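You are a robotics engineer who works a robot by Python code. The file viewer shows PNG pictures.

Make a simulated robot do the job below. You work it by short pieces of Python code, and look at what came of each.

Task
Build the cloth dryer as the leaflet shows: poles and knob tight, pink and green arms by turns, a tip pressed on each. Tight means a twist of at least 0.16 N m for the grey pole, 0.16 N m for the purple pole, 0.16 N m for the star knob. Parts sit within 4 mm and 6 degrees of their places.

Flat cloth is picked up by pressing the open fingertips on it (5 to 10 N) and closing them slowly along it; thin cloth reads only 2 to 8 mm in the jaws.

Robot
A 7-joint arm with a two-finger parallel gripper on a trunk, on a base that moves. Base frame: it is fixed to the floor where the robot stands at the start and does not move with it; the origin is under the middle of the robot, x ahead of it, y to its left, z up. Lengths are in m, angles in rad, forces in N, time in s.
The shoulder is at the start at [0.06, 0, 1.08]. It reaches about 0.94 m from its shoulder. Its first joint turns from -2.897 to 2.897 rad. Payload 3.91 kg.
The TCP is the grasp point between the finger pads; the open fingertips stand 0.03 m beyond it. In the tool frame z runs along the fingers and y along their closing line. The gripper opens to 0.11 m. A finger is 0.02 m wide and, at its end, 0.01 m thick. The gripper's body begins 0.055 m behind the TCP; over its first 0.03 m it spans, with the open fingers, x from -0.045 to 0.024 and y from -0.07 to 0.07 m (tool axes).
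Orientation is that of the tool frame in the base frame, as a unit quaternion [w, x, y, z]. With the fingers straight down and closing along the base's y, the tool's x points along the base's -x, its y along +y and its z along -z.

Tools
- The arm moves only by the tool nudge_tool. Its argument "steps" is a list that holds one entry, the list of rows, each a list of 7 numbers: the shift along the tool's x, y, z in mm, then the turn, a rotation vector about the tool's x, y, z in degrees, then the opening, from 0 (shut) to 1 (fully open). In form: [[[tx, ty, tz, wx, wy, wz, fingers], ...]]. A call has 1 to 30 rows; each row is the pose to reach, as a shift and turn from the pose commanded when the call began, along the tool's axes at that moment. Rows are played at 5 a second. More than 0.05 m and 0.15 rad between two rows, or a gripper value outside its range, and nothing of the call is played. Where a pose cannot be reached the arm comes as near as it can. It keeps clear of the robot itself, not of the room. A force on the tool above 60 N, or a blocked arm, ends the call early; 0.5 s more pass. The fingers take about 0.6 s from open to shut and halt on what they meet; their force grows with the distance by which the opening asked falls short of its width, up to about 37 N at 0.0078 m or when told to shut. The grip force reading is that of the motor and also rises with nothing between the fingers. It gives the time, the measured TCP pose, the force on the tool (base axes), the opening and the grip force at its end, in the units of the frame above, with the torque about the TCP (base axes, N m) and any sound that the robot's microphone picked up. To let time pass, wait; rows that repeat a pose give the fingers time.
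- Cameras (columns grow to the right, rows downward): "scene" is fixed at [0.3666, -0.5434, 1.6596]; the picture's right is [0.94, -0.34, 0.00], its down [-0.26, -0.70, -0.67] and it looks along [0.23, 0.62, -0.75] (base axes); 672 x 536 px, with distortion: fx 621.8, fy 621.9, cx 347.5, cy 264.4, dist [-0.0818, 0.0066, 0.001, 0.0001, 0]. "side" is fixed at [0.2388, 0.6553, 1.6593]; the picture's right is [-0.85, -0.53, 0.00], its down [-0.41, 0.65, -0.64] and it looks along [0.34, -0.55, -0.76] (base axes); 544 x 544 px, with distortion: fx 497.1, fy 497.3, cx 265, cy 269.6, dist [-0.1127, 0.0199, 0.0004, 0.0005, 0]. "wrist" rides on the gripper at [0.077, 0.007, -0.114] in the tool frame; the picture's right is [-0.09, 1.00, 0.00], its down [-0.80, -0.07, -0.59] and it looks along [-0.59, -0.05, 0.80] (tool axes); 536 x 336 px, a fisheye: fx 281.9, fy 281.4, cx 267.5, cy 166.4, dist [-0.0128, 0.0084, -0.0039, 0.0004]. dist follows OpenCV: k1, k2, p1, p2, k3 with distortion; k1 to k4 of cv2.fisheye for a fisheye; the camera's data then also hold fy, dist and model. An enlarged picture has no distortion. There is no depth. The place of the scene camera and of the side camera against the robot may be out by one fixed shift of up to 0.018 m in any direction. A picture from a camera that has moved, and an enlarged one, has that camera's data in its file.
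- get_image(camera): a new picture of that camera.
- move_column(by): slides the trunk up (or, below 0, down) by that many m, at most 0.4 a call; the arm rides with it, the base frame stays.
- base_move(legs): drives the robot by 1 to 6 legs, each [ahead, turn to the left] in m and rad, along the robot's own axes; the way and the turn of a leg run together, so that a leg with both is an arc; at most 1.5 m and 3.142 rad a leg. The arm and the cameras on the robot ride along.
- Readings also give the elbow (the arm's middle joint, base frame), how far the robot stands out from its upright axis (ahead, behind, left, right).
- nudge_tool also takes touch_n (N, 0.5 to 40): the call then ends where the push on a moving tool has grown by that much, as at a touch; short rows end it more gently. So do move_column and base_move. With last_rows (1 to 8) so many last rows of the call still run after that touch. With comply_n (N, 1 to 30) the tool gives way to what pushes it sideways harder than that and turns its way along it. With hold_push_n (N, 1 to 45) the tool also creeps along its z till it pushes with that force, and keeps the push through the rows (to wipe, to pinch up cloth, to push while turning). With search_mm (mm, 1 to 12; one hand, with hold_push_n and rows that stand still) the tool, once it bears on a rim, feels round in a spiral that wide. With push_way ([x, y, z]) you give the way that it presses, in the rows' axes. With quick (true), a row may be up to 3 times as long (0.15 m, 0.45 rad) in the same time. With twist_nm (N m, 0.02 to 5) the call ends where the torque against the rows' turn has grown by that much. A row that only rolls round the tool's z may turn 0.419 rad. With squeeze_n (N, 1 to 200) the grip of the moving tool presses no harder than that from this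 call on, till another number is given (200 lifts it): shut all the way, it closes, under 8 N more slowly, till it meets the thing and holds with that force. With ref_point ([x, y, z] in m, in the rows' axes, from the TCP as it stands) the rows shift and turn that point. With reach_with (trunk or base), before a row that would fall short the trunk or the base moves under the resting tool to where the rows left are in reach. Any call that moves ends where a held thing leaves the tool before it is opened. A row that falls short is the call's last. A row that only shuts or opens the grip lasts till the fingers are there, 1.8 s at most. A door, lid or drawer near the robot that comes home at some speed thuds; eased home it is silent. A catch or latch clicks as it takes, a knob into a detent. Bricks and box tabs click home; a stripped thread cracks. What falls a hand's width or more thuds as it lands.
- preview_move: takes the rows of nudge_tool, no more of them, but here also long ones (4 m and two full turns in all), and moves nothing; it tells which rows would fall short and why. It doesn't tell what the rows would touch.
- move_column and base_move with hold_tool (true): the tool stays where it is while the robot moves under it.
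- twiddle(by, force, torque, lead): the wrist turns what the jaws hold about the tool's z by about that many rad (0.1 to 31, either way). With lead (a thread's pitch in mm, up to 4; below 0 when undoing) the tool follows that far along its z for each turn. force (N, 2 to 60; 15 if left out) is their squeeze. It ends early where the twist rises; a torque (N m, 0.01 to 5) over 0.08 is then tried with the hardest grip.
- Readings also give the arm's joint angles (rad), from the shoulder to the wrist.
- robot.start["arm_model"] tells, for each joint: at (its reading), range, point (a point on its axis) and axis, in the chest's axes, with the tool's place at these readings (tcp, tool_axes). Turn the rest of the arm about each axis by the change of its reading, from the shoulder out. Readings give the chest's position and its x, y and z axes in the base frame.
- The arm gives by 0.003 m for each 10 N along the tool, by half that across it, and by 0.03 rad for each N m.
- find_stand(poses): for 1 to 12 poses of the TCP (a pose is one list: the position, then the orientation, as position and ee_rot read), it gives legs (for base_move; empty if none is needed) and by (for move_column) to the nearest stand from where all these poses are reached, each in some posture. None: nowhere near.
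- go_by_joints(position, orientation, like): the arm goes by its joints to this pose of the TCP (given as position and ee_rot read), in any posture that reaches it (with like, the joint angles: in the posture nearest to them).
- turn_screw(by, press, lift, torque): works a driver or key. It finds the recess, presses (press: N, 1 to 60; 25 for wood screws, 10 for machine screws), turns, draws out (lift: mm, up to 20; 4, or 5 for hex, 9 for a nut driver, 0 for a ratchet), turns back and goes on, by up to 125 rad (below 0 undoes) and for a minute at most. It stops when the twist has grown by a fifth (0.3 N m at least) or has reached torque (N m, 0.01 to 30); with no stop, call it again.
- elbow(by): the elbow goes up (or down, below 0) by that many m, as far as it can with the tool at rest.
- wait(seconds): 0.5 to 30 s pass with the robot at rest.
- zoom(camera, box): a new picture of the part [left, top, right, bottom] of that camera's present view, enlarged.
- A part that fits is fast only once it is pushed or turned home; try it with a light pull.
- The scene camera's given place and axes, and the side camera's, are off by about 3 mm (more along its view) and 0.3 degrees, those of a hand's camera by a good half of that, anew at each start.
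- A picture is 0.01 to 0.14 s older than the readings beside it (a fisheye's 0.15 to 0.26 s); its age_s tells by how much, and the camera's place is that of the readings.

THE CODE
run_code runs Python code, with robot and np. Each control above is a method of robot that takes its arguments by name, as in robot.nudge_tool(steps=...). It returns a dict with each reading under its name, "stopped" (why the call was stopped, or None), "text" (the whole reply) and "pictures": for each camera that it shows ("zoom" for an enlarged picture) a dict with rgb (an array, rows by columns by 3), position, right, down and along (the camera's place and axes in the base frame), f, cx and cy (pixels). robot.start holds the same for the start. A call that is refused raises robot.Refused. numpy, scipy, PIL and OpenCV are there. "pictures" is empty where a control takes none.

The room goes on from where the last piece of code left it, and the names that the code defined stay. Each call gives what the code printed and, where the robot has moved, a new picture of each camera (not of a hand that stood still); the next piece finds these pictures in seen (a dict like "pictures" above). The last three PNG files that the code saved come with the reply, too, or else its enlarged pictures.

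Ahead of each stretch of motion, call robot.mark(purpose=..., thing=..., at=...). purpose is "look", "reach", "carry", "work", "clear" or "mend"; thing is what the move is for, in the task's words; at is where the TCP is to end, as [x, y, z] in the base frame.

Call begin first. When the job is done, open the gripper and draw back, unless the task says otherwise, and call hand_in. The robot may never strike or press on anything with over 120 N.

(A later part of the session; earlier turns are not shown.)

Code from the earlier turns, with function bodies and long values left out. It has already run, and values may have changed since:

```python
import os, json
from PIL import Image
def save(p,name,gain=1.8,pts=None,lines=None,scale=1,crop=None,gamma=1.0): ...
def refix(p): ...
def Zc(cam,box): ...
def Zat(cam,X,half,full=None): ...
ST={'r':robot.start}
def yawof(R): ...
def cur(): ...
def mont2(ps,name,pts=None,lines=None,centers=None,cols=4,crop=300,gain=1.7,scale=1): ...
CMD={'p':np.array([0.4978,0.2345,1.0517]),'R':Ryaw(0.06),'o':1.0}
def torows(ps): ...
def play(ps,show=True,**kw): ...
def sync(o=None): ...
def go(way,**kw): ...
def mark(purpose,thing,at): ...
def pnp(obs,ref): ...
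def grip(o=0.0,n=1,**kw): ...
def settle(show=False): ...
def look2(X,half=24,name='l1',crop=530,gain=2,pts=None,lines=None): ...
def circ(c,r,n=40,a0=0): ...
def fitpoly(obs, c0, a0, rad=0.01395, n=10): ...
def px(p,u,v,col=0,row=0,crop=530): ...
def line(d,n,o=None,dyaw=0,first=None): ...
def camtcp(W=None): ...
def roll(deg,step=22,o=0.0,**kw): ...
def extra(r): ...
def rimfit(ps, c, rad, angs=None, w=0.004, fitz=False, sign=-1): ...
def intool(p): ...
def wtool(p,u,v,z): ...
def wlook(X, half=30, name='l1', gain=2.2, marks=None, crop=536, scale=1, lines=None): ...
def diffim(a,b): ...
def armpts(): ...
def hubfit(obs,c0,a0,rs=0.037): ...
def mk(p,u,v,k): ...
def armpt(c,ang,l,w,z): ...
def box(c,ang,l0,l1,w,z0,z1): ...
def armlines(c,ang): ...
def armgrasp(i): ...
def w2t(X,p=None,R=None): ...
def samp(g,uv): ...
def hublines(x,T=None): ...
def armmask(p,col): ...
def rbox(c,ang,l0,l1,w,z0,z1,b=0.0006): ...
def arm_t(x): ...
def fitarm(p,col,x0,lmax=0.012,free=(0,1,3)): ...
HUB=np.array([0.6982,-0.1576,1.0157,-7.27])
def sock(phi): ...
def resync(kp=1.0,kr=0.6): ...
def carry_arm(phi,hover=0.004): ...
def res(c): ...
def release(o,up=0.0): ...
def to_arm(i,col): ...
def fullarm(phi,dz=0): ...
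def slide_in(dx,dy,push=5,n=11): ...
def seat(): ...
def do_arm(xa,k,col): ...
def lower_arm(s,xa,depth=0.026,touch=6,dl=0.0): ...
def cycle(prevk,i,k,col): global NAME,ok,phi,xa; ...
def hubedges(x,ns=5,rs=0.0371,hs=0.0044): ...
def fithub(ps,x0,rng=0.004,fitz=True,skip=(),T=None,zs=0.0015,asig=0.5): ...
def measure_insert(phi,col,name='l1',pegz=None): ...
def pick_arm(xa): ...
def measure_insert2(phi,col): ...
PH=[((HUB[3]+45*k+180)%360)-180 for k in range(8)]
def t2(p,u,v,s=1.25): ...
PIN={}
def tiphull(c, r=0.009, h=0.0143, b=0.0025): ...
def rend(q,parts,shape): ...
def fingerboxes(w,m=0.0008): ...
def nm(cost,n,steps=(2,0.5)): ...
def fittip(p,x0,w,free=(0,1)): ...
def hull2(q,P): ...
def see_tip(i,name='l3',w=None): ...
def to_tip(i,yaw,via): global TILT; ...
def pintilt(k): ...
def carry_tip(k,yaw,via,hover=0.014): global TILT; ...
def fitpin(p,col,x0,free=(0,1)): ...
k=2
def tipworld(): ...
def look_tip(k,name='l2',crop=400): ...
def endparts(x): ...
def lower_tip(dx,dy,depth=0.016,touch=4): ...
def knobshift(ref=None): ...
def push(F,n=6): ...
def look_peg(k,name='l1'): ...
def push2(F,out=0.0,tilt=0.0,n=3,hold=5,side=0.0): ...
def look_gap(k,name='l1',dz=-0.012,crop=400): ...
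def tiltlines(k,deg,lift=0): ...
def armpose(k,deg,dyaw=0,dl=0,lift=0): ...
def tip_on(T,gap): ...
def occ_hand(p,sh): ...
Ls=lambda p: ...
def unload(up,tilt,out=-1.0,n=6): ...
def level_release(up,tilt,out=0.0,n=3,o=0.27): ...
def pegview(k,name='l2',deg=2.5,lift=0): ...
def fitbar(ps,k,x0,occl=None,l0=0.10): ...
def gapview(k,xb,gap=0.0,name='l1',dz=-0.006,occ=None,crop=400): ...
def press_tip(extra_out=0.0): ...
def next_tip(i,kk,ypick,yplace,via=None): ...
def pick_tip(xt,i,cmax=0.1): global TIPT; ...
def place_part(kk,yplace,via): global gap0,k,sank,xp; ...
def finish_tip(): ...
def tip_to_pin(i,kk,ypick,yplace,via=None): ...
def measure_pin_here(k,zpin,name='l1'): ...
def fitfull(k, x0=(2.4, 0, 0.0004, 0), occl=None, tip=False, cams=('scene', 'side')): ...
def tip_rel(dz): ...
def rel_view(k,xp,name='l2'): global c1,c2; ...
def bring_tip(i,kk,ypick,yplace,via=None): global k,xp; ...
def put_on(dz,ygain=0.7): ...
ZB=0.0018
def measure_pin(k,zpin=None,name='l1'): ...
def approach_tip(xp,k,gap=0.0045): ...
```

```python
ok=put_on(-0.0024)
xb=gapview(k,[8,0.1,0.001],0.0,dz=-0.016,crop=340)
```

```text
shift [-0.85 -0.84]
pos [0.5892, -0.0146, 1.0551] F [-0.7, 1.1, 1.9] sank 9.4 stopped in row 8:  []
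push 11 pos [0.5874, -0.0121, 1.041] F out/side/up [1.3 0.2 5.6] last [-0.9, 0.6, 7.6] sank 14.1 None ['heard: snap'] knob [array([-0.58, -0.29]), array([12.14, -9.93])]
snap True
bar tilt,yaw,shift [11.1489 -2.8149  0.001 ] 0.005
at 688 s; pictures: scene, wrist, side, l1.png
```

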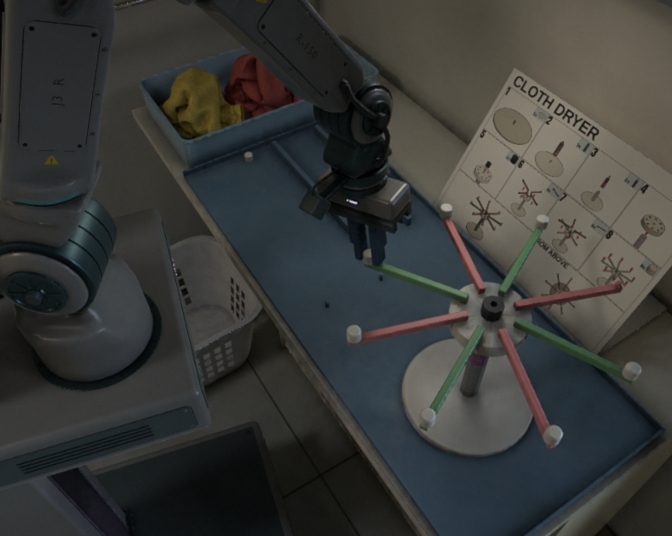

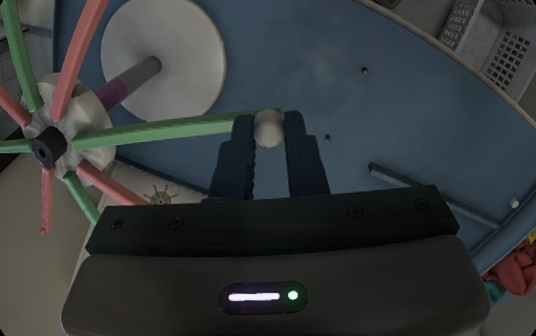

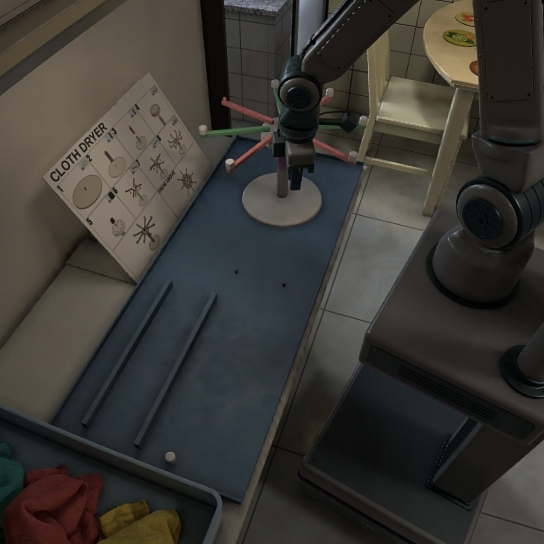

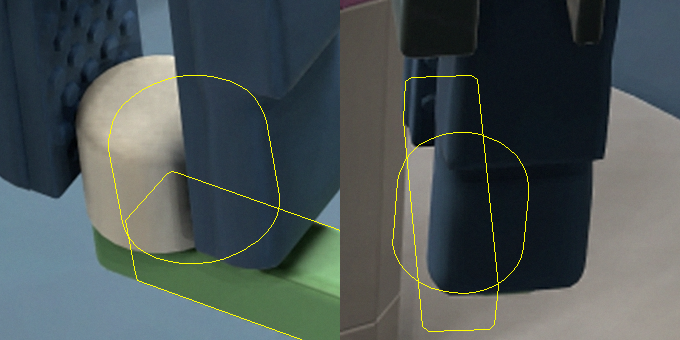

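```python
finish_tip(); os.replace('l3.png','peg.png')
ZB=0.0008
bring_tip(7,0,102.5,82.7)
Image.open('peg.png').save('l3.png')
a=np.radians(PH[k]); u=np.array([np.cos(a),np.sin(a),0]); v=np.array([-u[1],u[0],0]); R=CMD['R']
t=R.T@(u*5+np.array([0,0,-30.])); w=R.T@v*5.2
print(robot.preview_move(steps=[[[*map(float,t),*map(float,w),0]]])['text'], ST['r']['joint angles'])
```

```text
up 21.3 tilt 7.4 out -0.6
released: pos [0.5921, -0.0162, 1.0603] [0.1, -0.1, -0.1] None []
t 696.1 pos [0.5275, 0.4988, 0.8625] yaw 102.34 tilt [-0.02  0.16] F [0.1, 0.2, 0.2] T [-0.03, -0.04, 0.0] w 0.0327 gf 0.1 q7 -0.248 stopped: None
tip expected [-3.   1.9 39.7] fit [-1.6  3.2 39.7] 0.034
grip at [0.5235, 0.5006, 0.8422] 0.0169 [-0.4, 0.4, -0.1]
tip in hand [ 0.64 -0.1  19.32] 0.061
t 704.7 pos [0.8736, -0.1788, 1.0808] yaw 82.62 tilt [-2.25  0.31] F [0.0, 0.9, 0.5] T [-0.06, -0.02, -0.03] w 0.0169 gf 37.2 q7 -1.485 stopped: None
off target mm [-3.3  1.   3.3]
pin expected [ 1.2 -3.6 51.6] fit [ 1.42 -2.92 51.58] 0.017 | tip [ 0.64 -0.1  19.32]
t 706.2 pos [0.8748, -0.1796, 1.068] yaw 82.62 tilt [-2.25  0.31] F [-0.4, -0.4, 0.7] T [-0.01, -0.02, 0.03] w 0.0169 gf 37.0 q7 -1.482 stopped: None
pin expected [ 0.5 -1.7 38.5] fit [ 1.1  -0.63 38.48] 0.009 | tip [ 0.64 -0.1  19.32]
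px per +1mm dz: scene [ 5.6 -2.5] side [ 1.8 -7.1]
every row is in reach [0.494, 1.065, 0.625, 0.829, -0.546, 1.412, -1.482]
at 706 s; pictures: scene, wrist, side, l1.png, l2.png, l3.png
```

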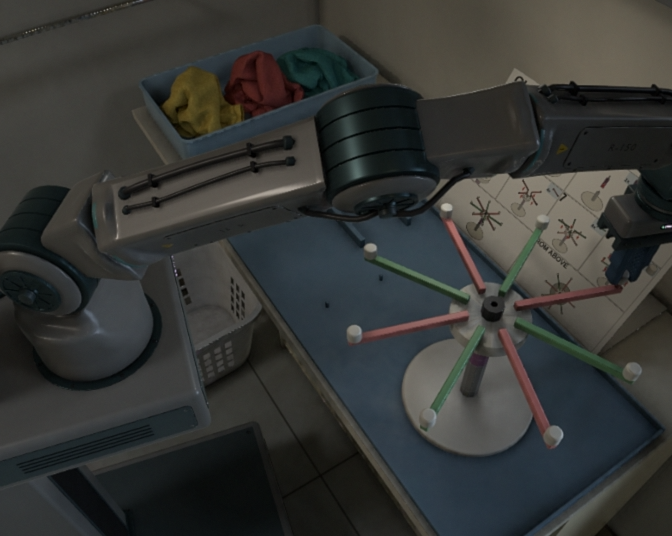

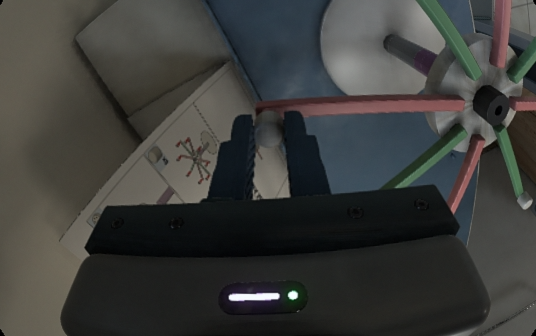

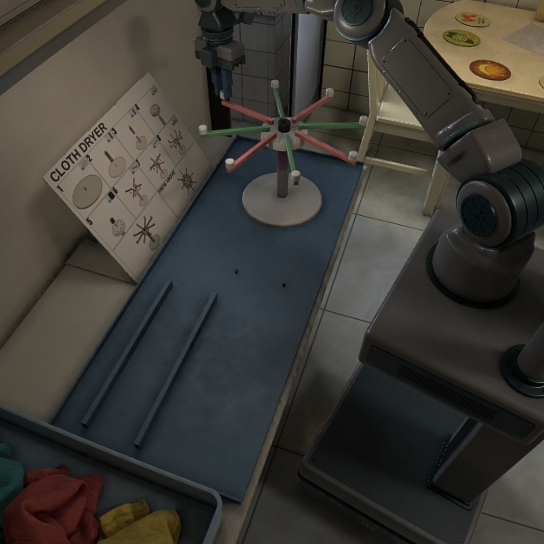

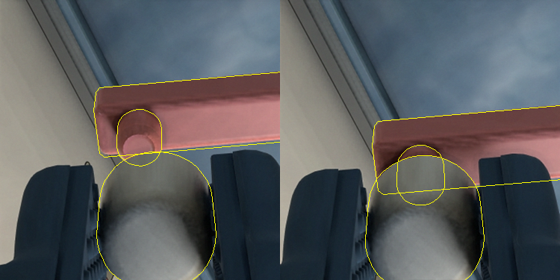

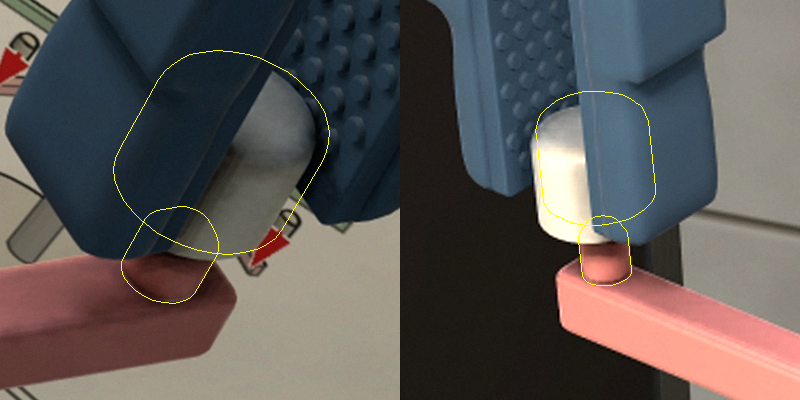

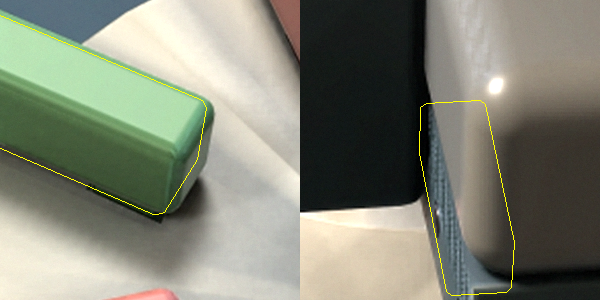

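```python
ok=put_on(-0.0024,ygain=0.9)
xb=gapview(k,[8,0.1,0.001],0.0,dz=-0.016,crop=340)
```

```text
shift [ 1.42 -0.39]
pos [0.8743, -0.1818, 1.0573] F [3.1, -0.5, 0.9] sank 10.7 stopped in row 10: []
push 11 pos [0.8778, -0.1817, 1.0422] F out/side/up [1.5 0.3 7. ] last [3.9, -0.4, 9.9] sank 15.1 None ['heard: snap'] knob [array([ 0.49, -0.1 ]), array([-0.32, -0.16])]
snap True
bar tilt,yaw,shift [8.366  0.0195 0.001 ] 0.123
at 712 s; pictures: scene, wrist, side, l1.png
```

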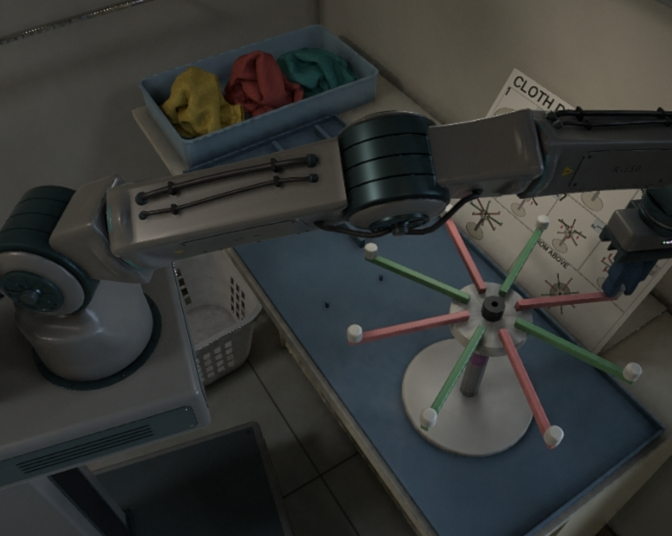

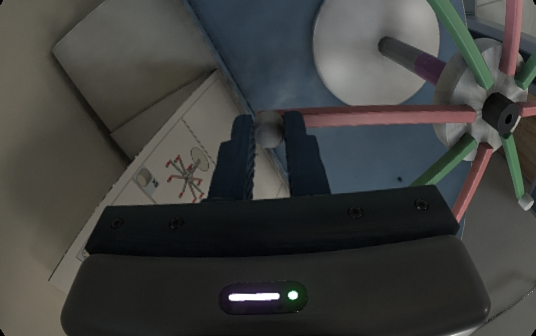

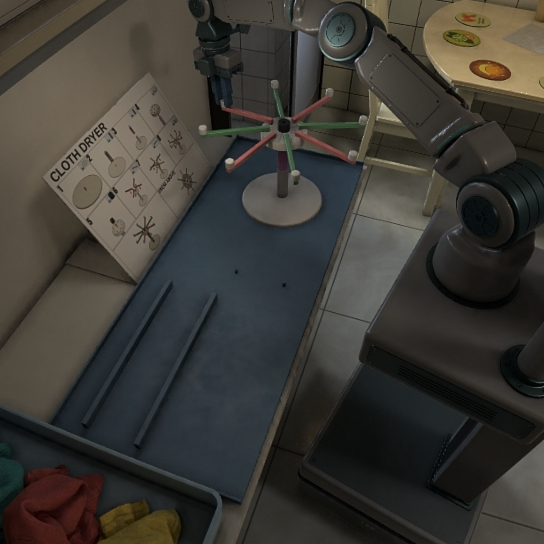

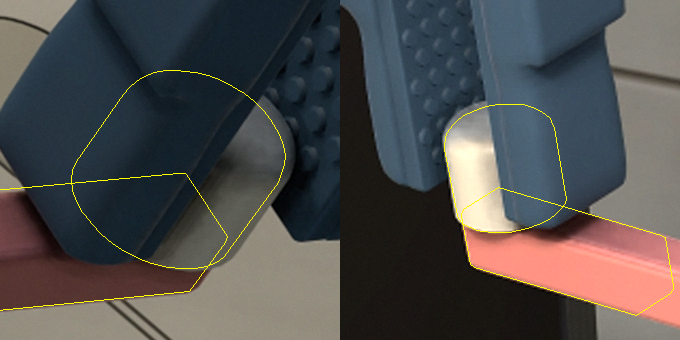

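```python
finish_tip()
xh2,n,e=fithub([Zat('scene',HUB[:3],46),Zat('side',HUB[:3],36)],HUB,rng=0.002,skip=range(8),asig=0.02); print('hub',xh2,n,e)
def survey():
    out={}
    for kk in range(8):
        xf,c,used,ps=fitfull(kk); out[kk]=xf
        print(kk,'tilt %.1f yaw %.1f radial %.1f lift %.1f'%(xf[0],xf[1],xf[2]*1000,xf[3]*1000),c,used)
    return out
SV=survey()
a=Zat('scene',HUB[:3]+[0,0,.005],48); b=Zat('side',HUB[:3]+[0,0,.005],30)
mont2([a,b],'l1',cols=2,crop=536,gain=2)
```

```text
up 22.1 tilt 6.7 out 0.1
released: pos [0.8745, -0.1792, 1.057] [0.1, 0.1, -0.3] None []
hub [ 0.6983 -0.1577  1.0157 -7.27  ] [32, 18] 0.071
0 tilt 2.4 yaw 0.3 radial -0.1 lift 0.7 0.09 [True, True, True, True]
1 tilt 2.1 yaw 0.4 radial -0.2 lift 0.9 0.081 [True, True, True, True]
2 tilt 1.9 yaw 0.2 radial -0.1 lift 0.6 0.062 [True, True, True, True]
3 tilt 3.1 yaw -0.7 radial -0.1 lift 0.5 0.031 [True, True, True, False]
4 tilt 2.2 yaw 0.2 radial -0.2 lift 0.8 0.026 [True, True, True, True]
5 tilt 2.4 yaw 0.4 radial -0.1 lift 1.1 0.143 [True, True, True, True]
6 tilt 2.3 yaw 0.2 radial -0.2 lift 0.8 0.065 [True, True, True, True]
7 tilt 2.1 yaw -0.0 radial -0.5 lift 0.3 0.032 [True, True, True, True]
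at 714 s; pictures: scene, wrist, side, l3.png, l1.png
```

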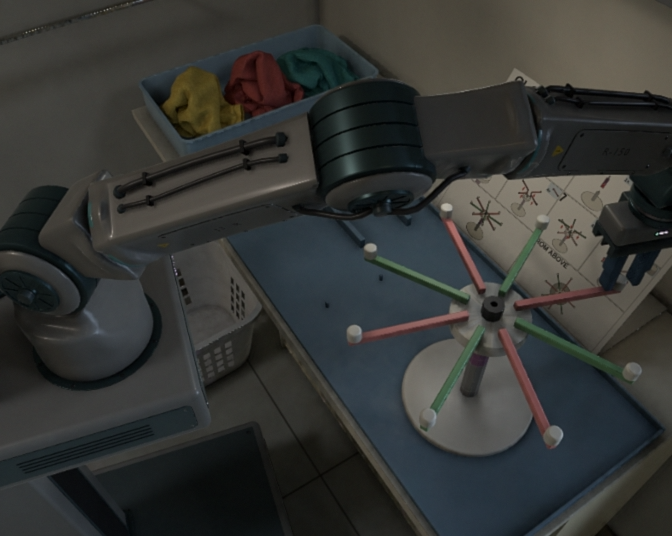

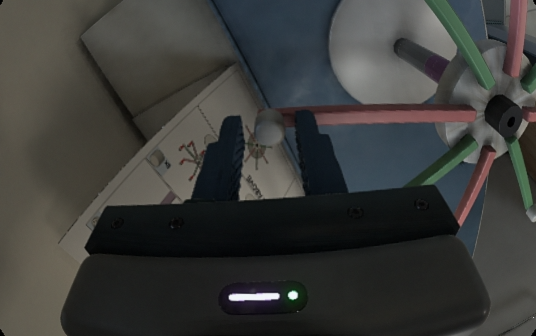

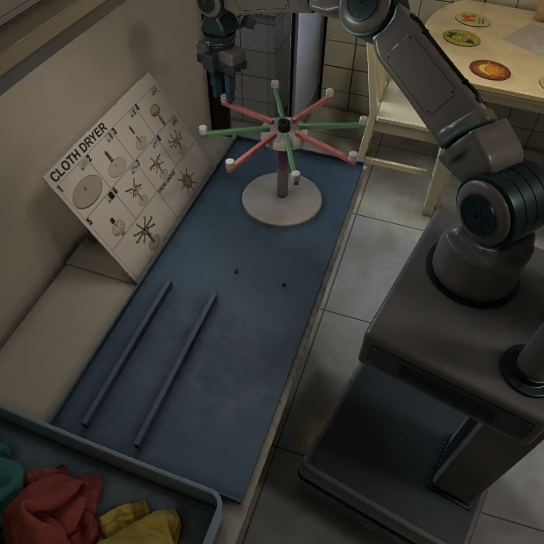

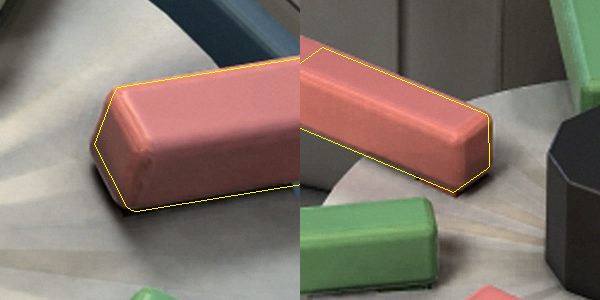

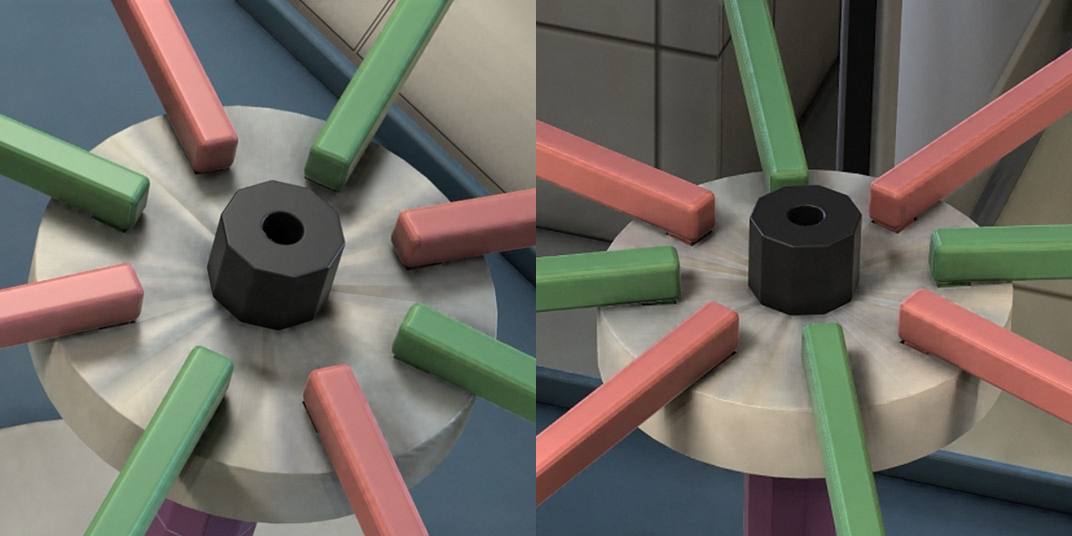

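```python
TILT=np.zeros(3); p0=CMD['p'].copy()
mark('clear','cloth dryer',[0.52,0.22,1.14])
r=go([([*p0[:2],1.115],CMD['yaw'],0.27),([0.52,0.22,1.14],45,1.0)],blend=0.025)
r=settle(True); print(extra(r))
SV=survey()
ps1=[];ps2=[];L1=[];L2=[];Cs=[]
for kk in range(8):
    T=armpose(kk,*SV[kk]); c=T([[0.14,0,0.012]])[0]; Cs.append(c)
    a=Zat('scene',c,20); b=Zat('side',c,17); ps1.append(a); ps2.append(b)
mont2(ps1,'l1',centers=Cs,crop=330,scale=0.75,gain=1.8); mont2(ps2,'l2',centers=Cs,crop=330,scale=0.75,gain=1.8)
a=Zc('scene',[335,190,655,470]); b=Zc('side',[185,60,385,260])
mont2([a,b],'l3',cols=2,crop=536,gain=1.8)
```

```text
t 718.3 pos [0.5203, 0.2177, 1.1422] yaw 45.18 tilt [0.21 0.09] F [-0.2, 0.1, 0.6] T [-0.03, -0.02, 0.03] w 0.1081 gf 0.1 q7 -0.058 stopped: None
  meas-cmd mm [ 0.3 -2.3  2.2] rot deg [ 0.09 -0.21  0.18]
t 718.8 pos [0.52, 0.2178, 1.1421] yaw 45.28 tilt [0.21 0.09] F [-0.4, 0.0, 0.5] T [-0.01, -0.02, 0.02] w 0.1081 gf 0.1 q7 -0.058 stopped: None
['mean force: [0.27, 0.21, 0.03]', 'joint angles: [0.162, 0.115, 0.836, 2.14, -0.106, 0.922, -0.058]']
0 tilt 2.7 yaw 0.5 radial -0.1 lift 0.5 0.013 [True, True, False, False]
1 tilt 2.0 yaw 0.4 radial 0.4 lift 0.7 0.095 [True, True, False, True]
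2 tilt 2.5 yaw -0.2 radial 0.7 lift -0.2 0.022 [True, True, False, False]
3 tilt 2.9 yaw -0.5 radial 0.0 lift 0.5 0.016 [True, True, False, False]
4 tilt 2.2 yaw 0.1 radial 0.0 lift 0.8 0.083 [True, True, True, True]
5 tilt 2.4 yaw 0.4 radial -0.1 lift 1.1 0.199 [True, True, True, True]
6 tilt 2.3 yaw 0.1 radial -0.2 lift 0.8 0.066 [True, True, True, True]
7 tilt 2.5 yaw 0.3 radial -0.5 lift 0.2 0.015 [True, True, False, False]
at 719 s; pictures: scene, wrist, side, l1.png, l2.png, l3.png
```

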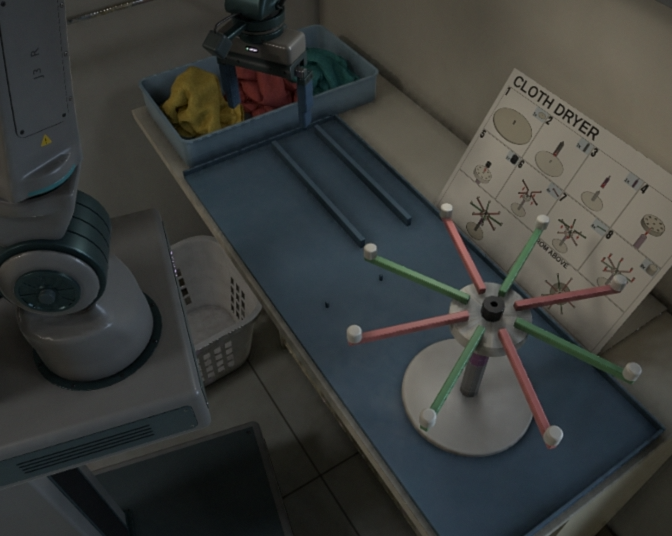

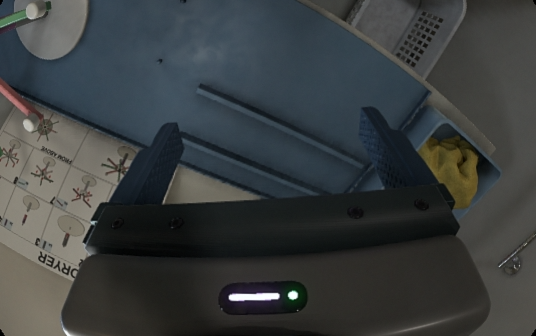

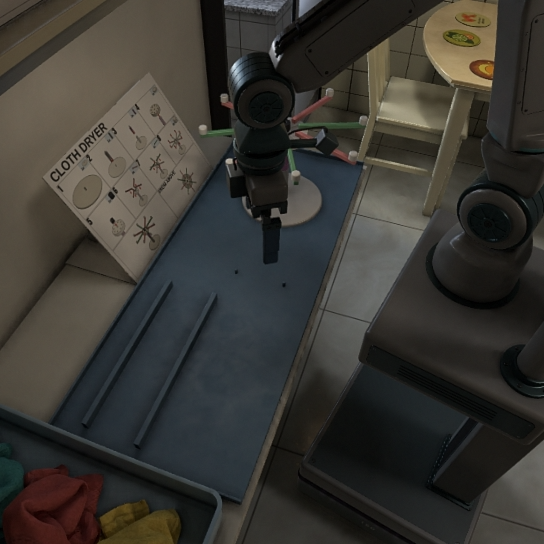

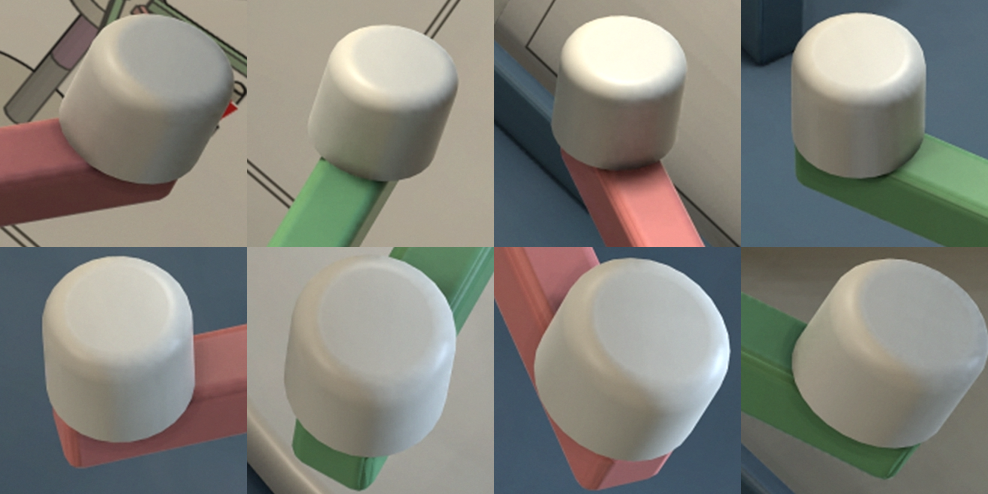

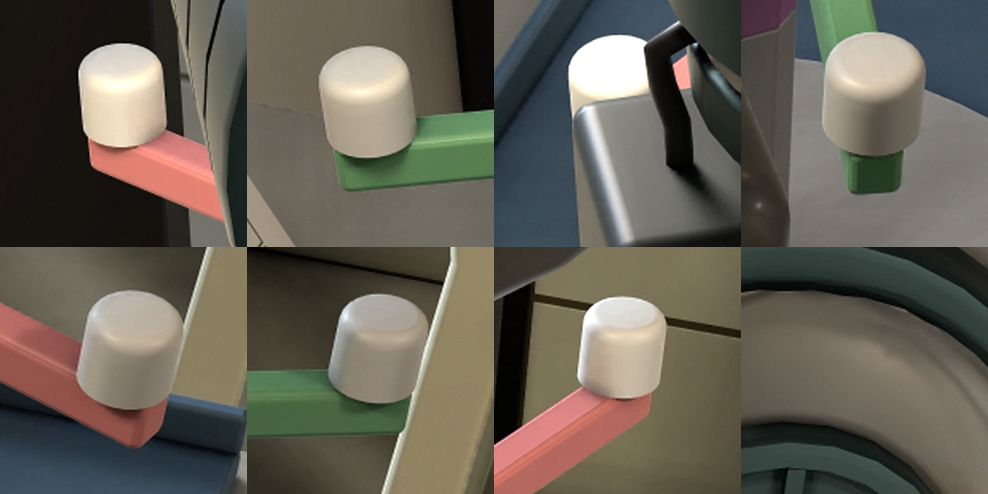

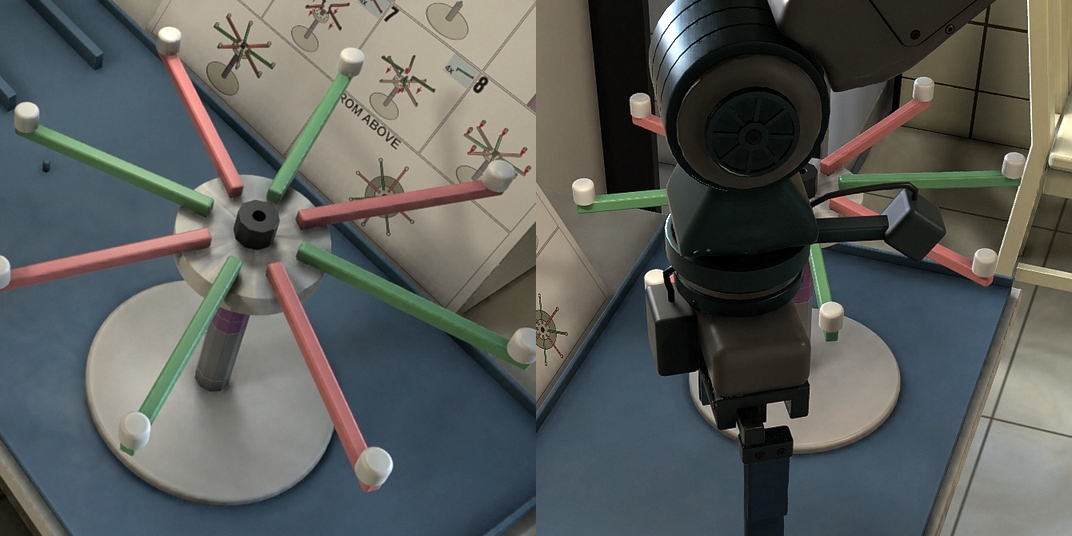

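Request:
hand_in()

```text
Handed in.
```

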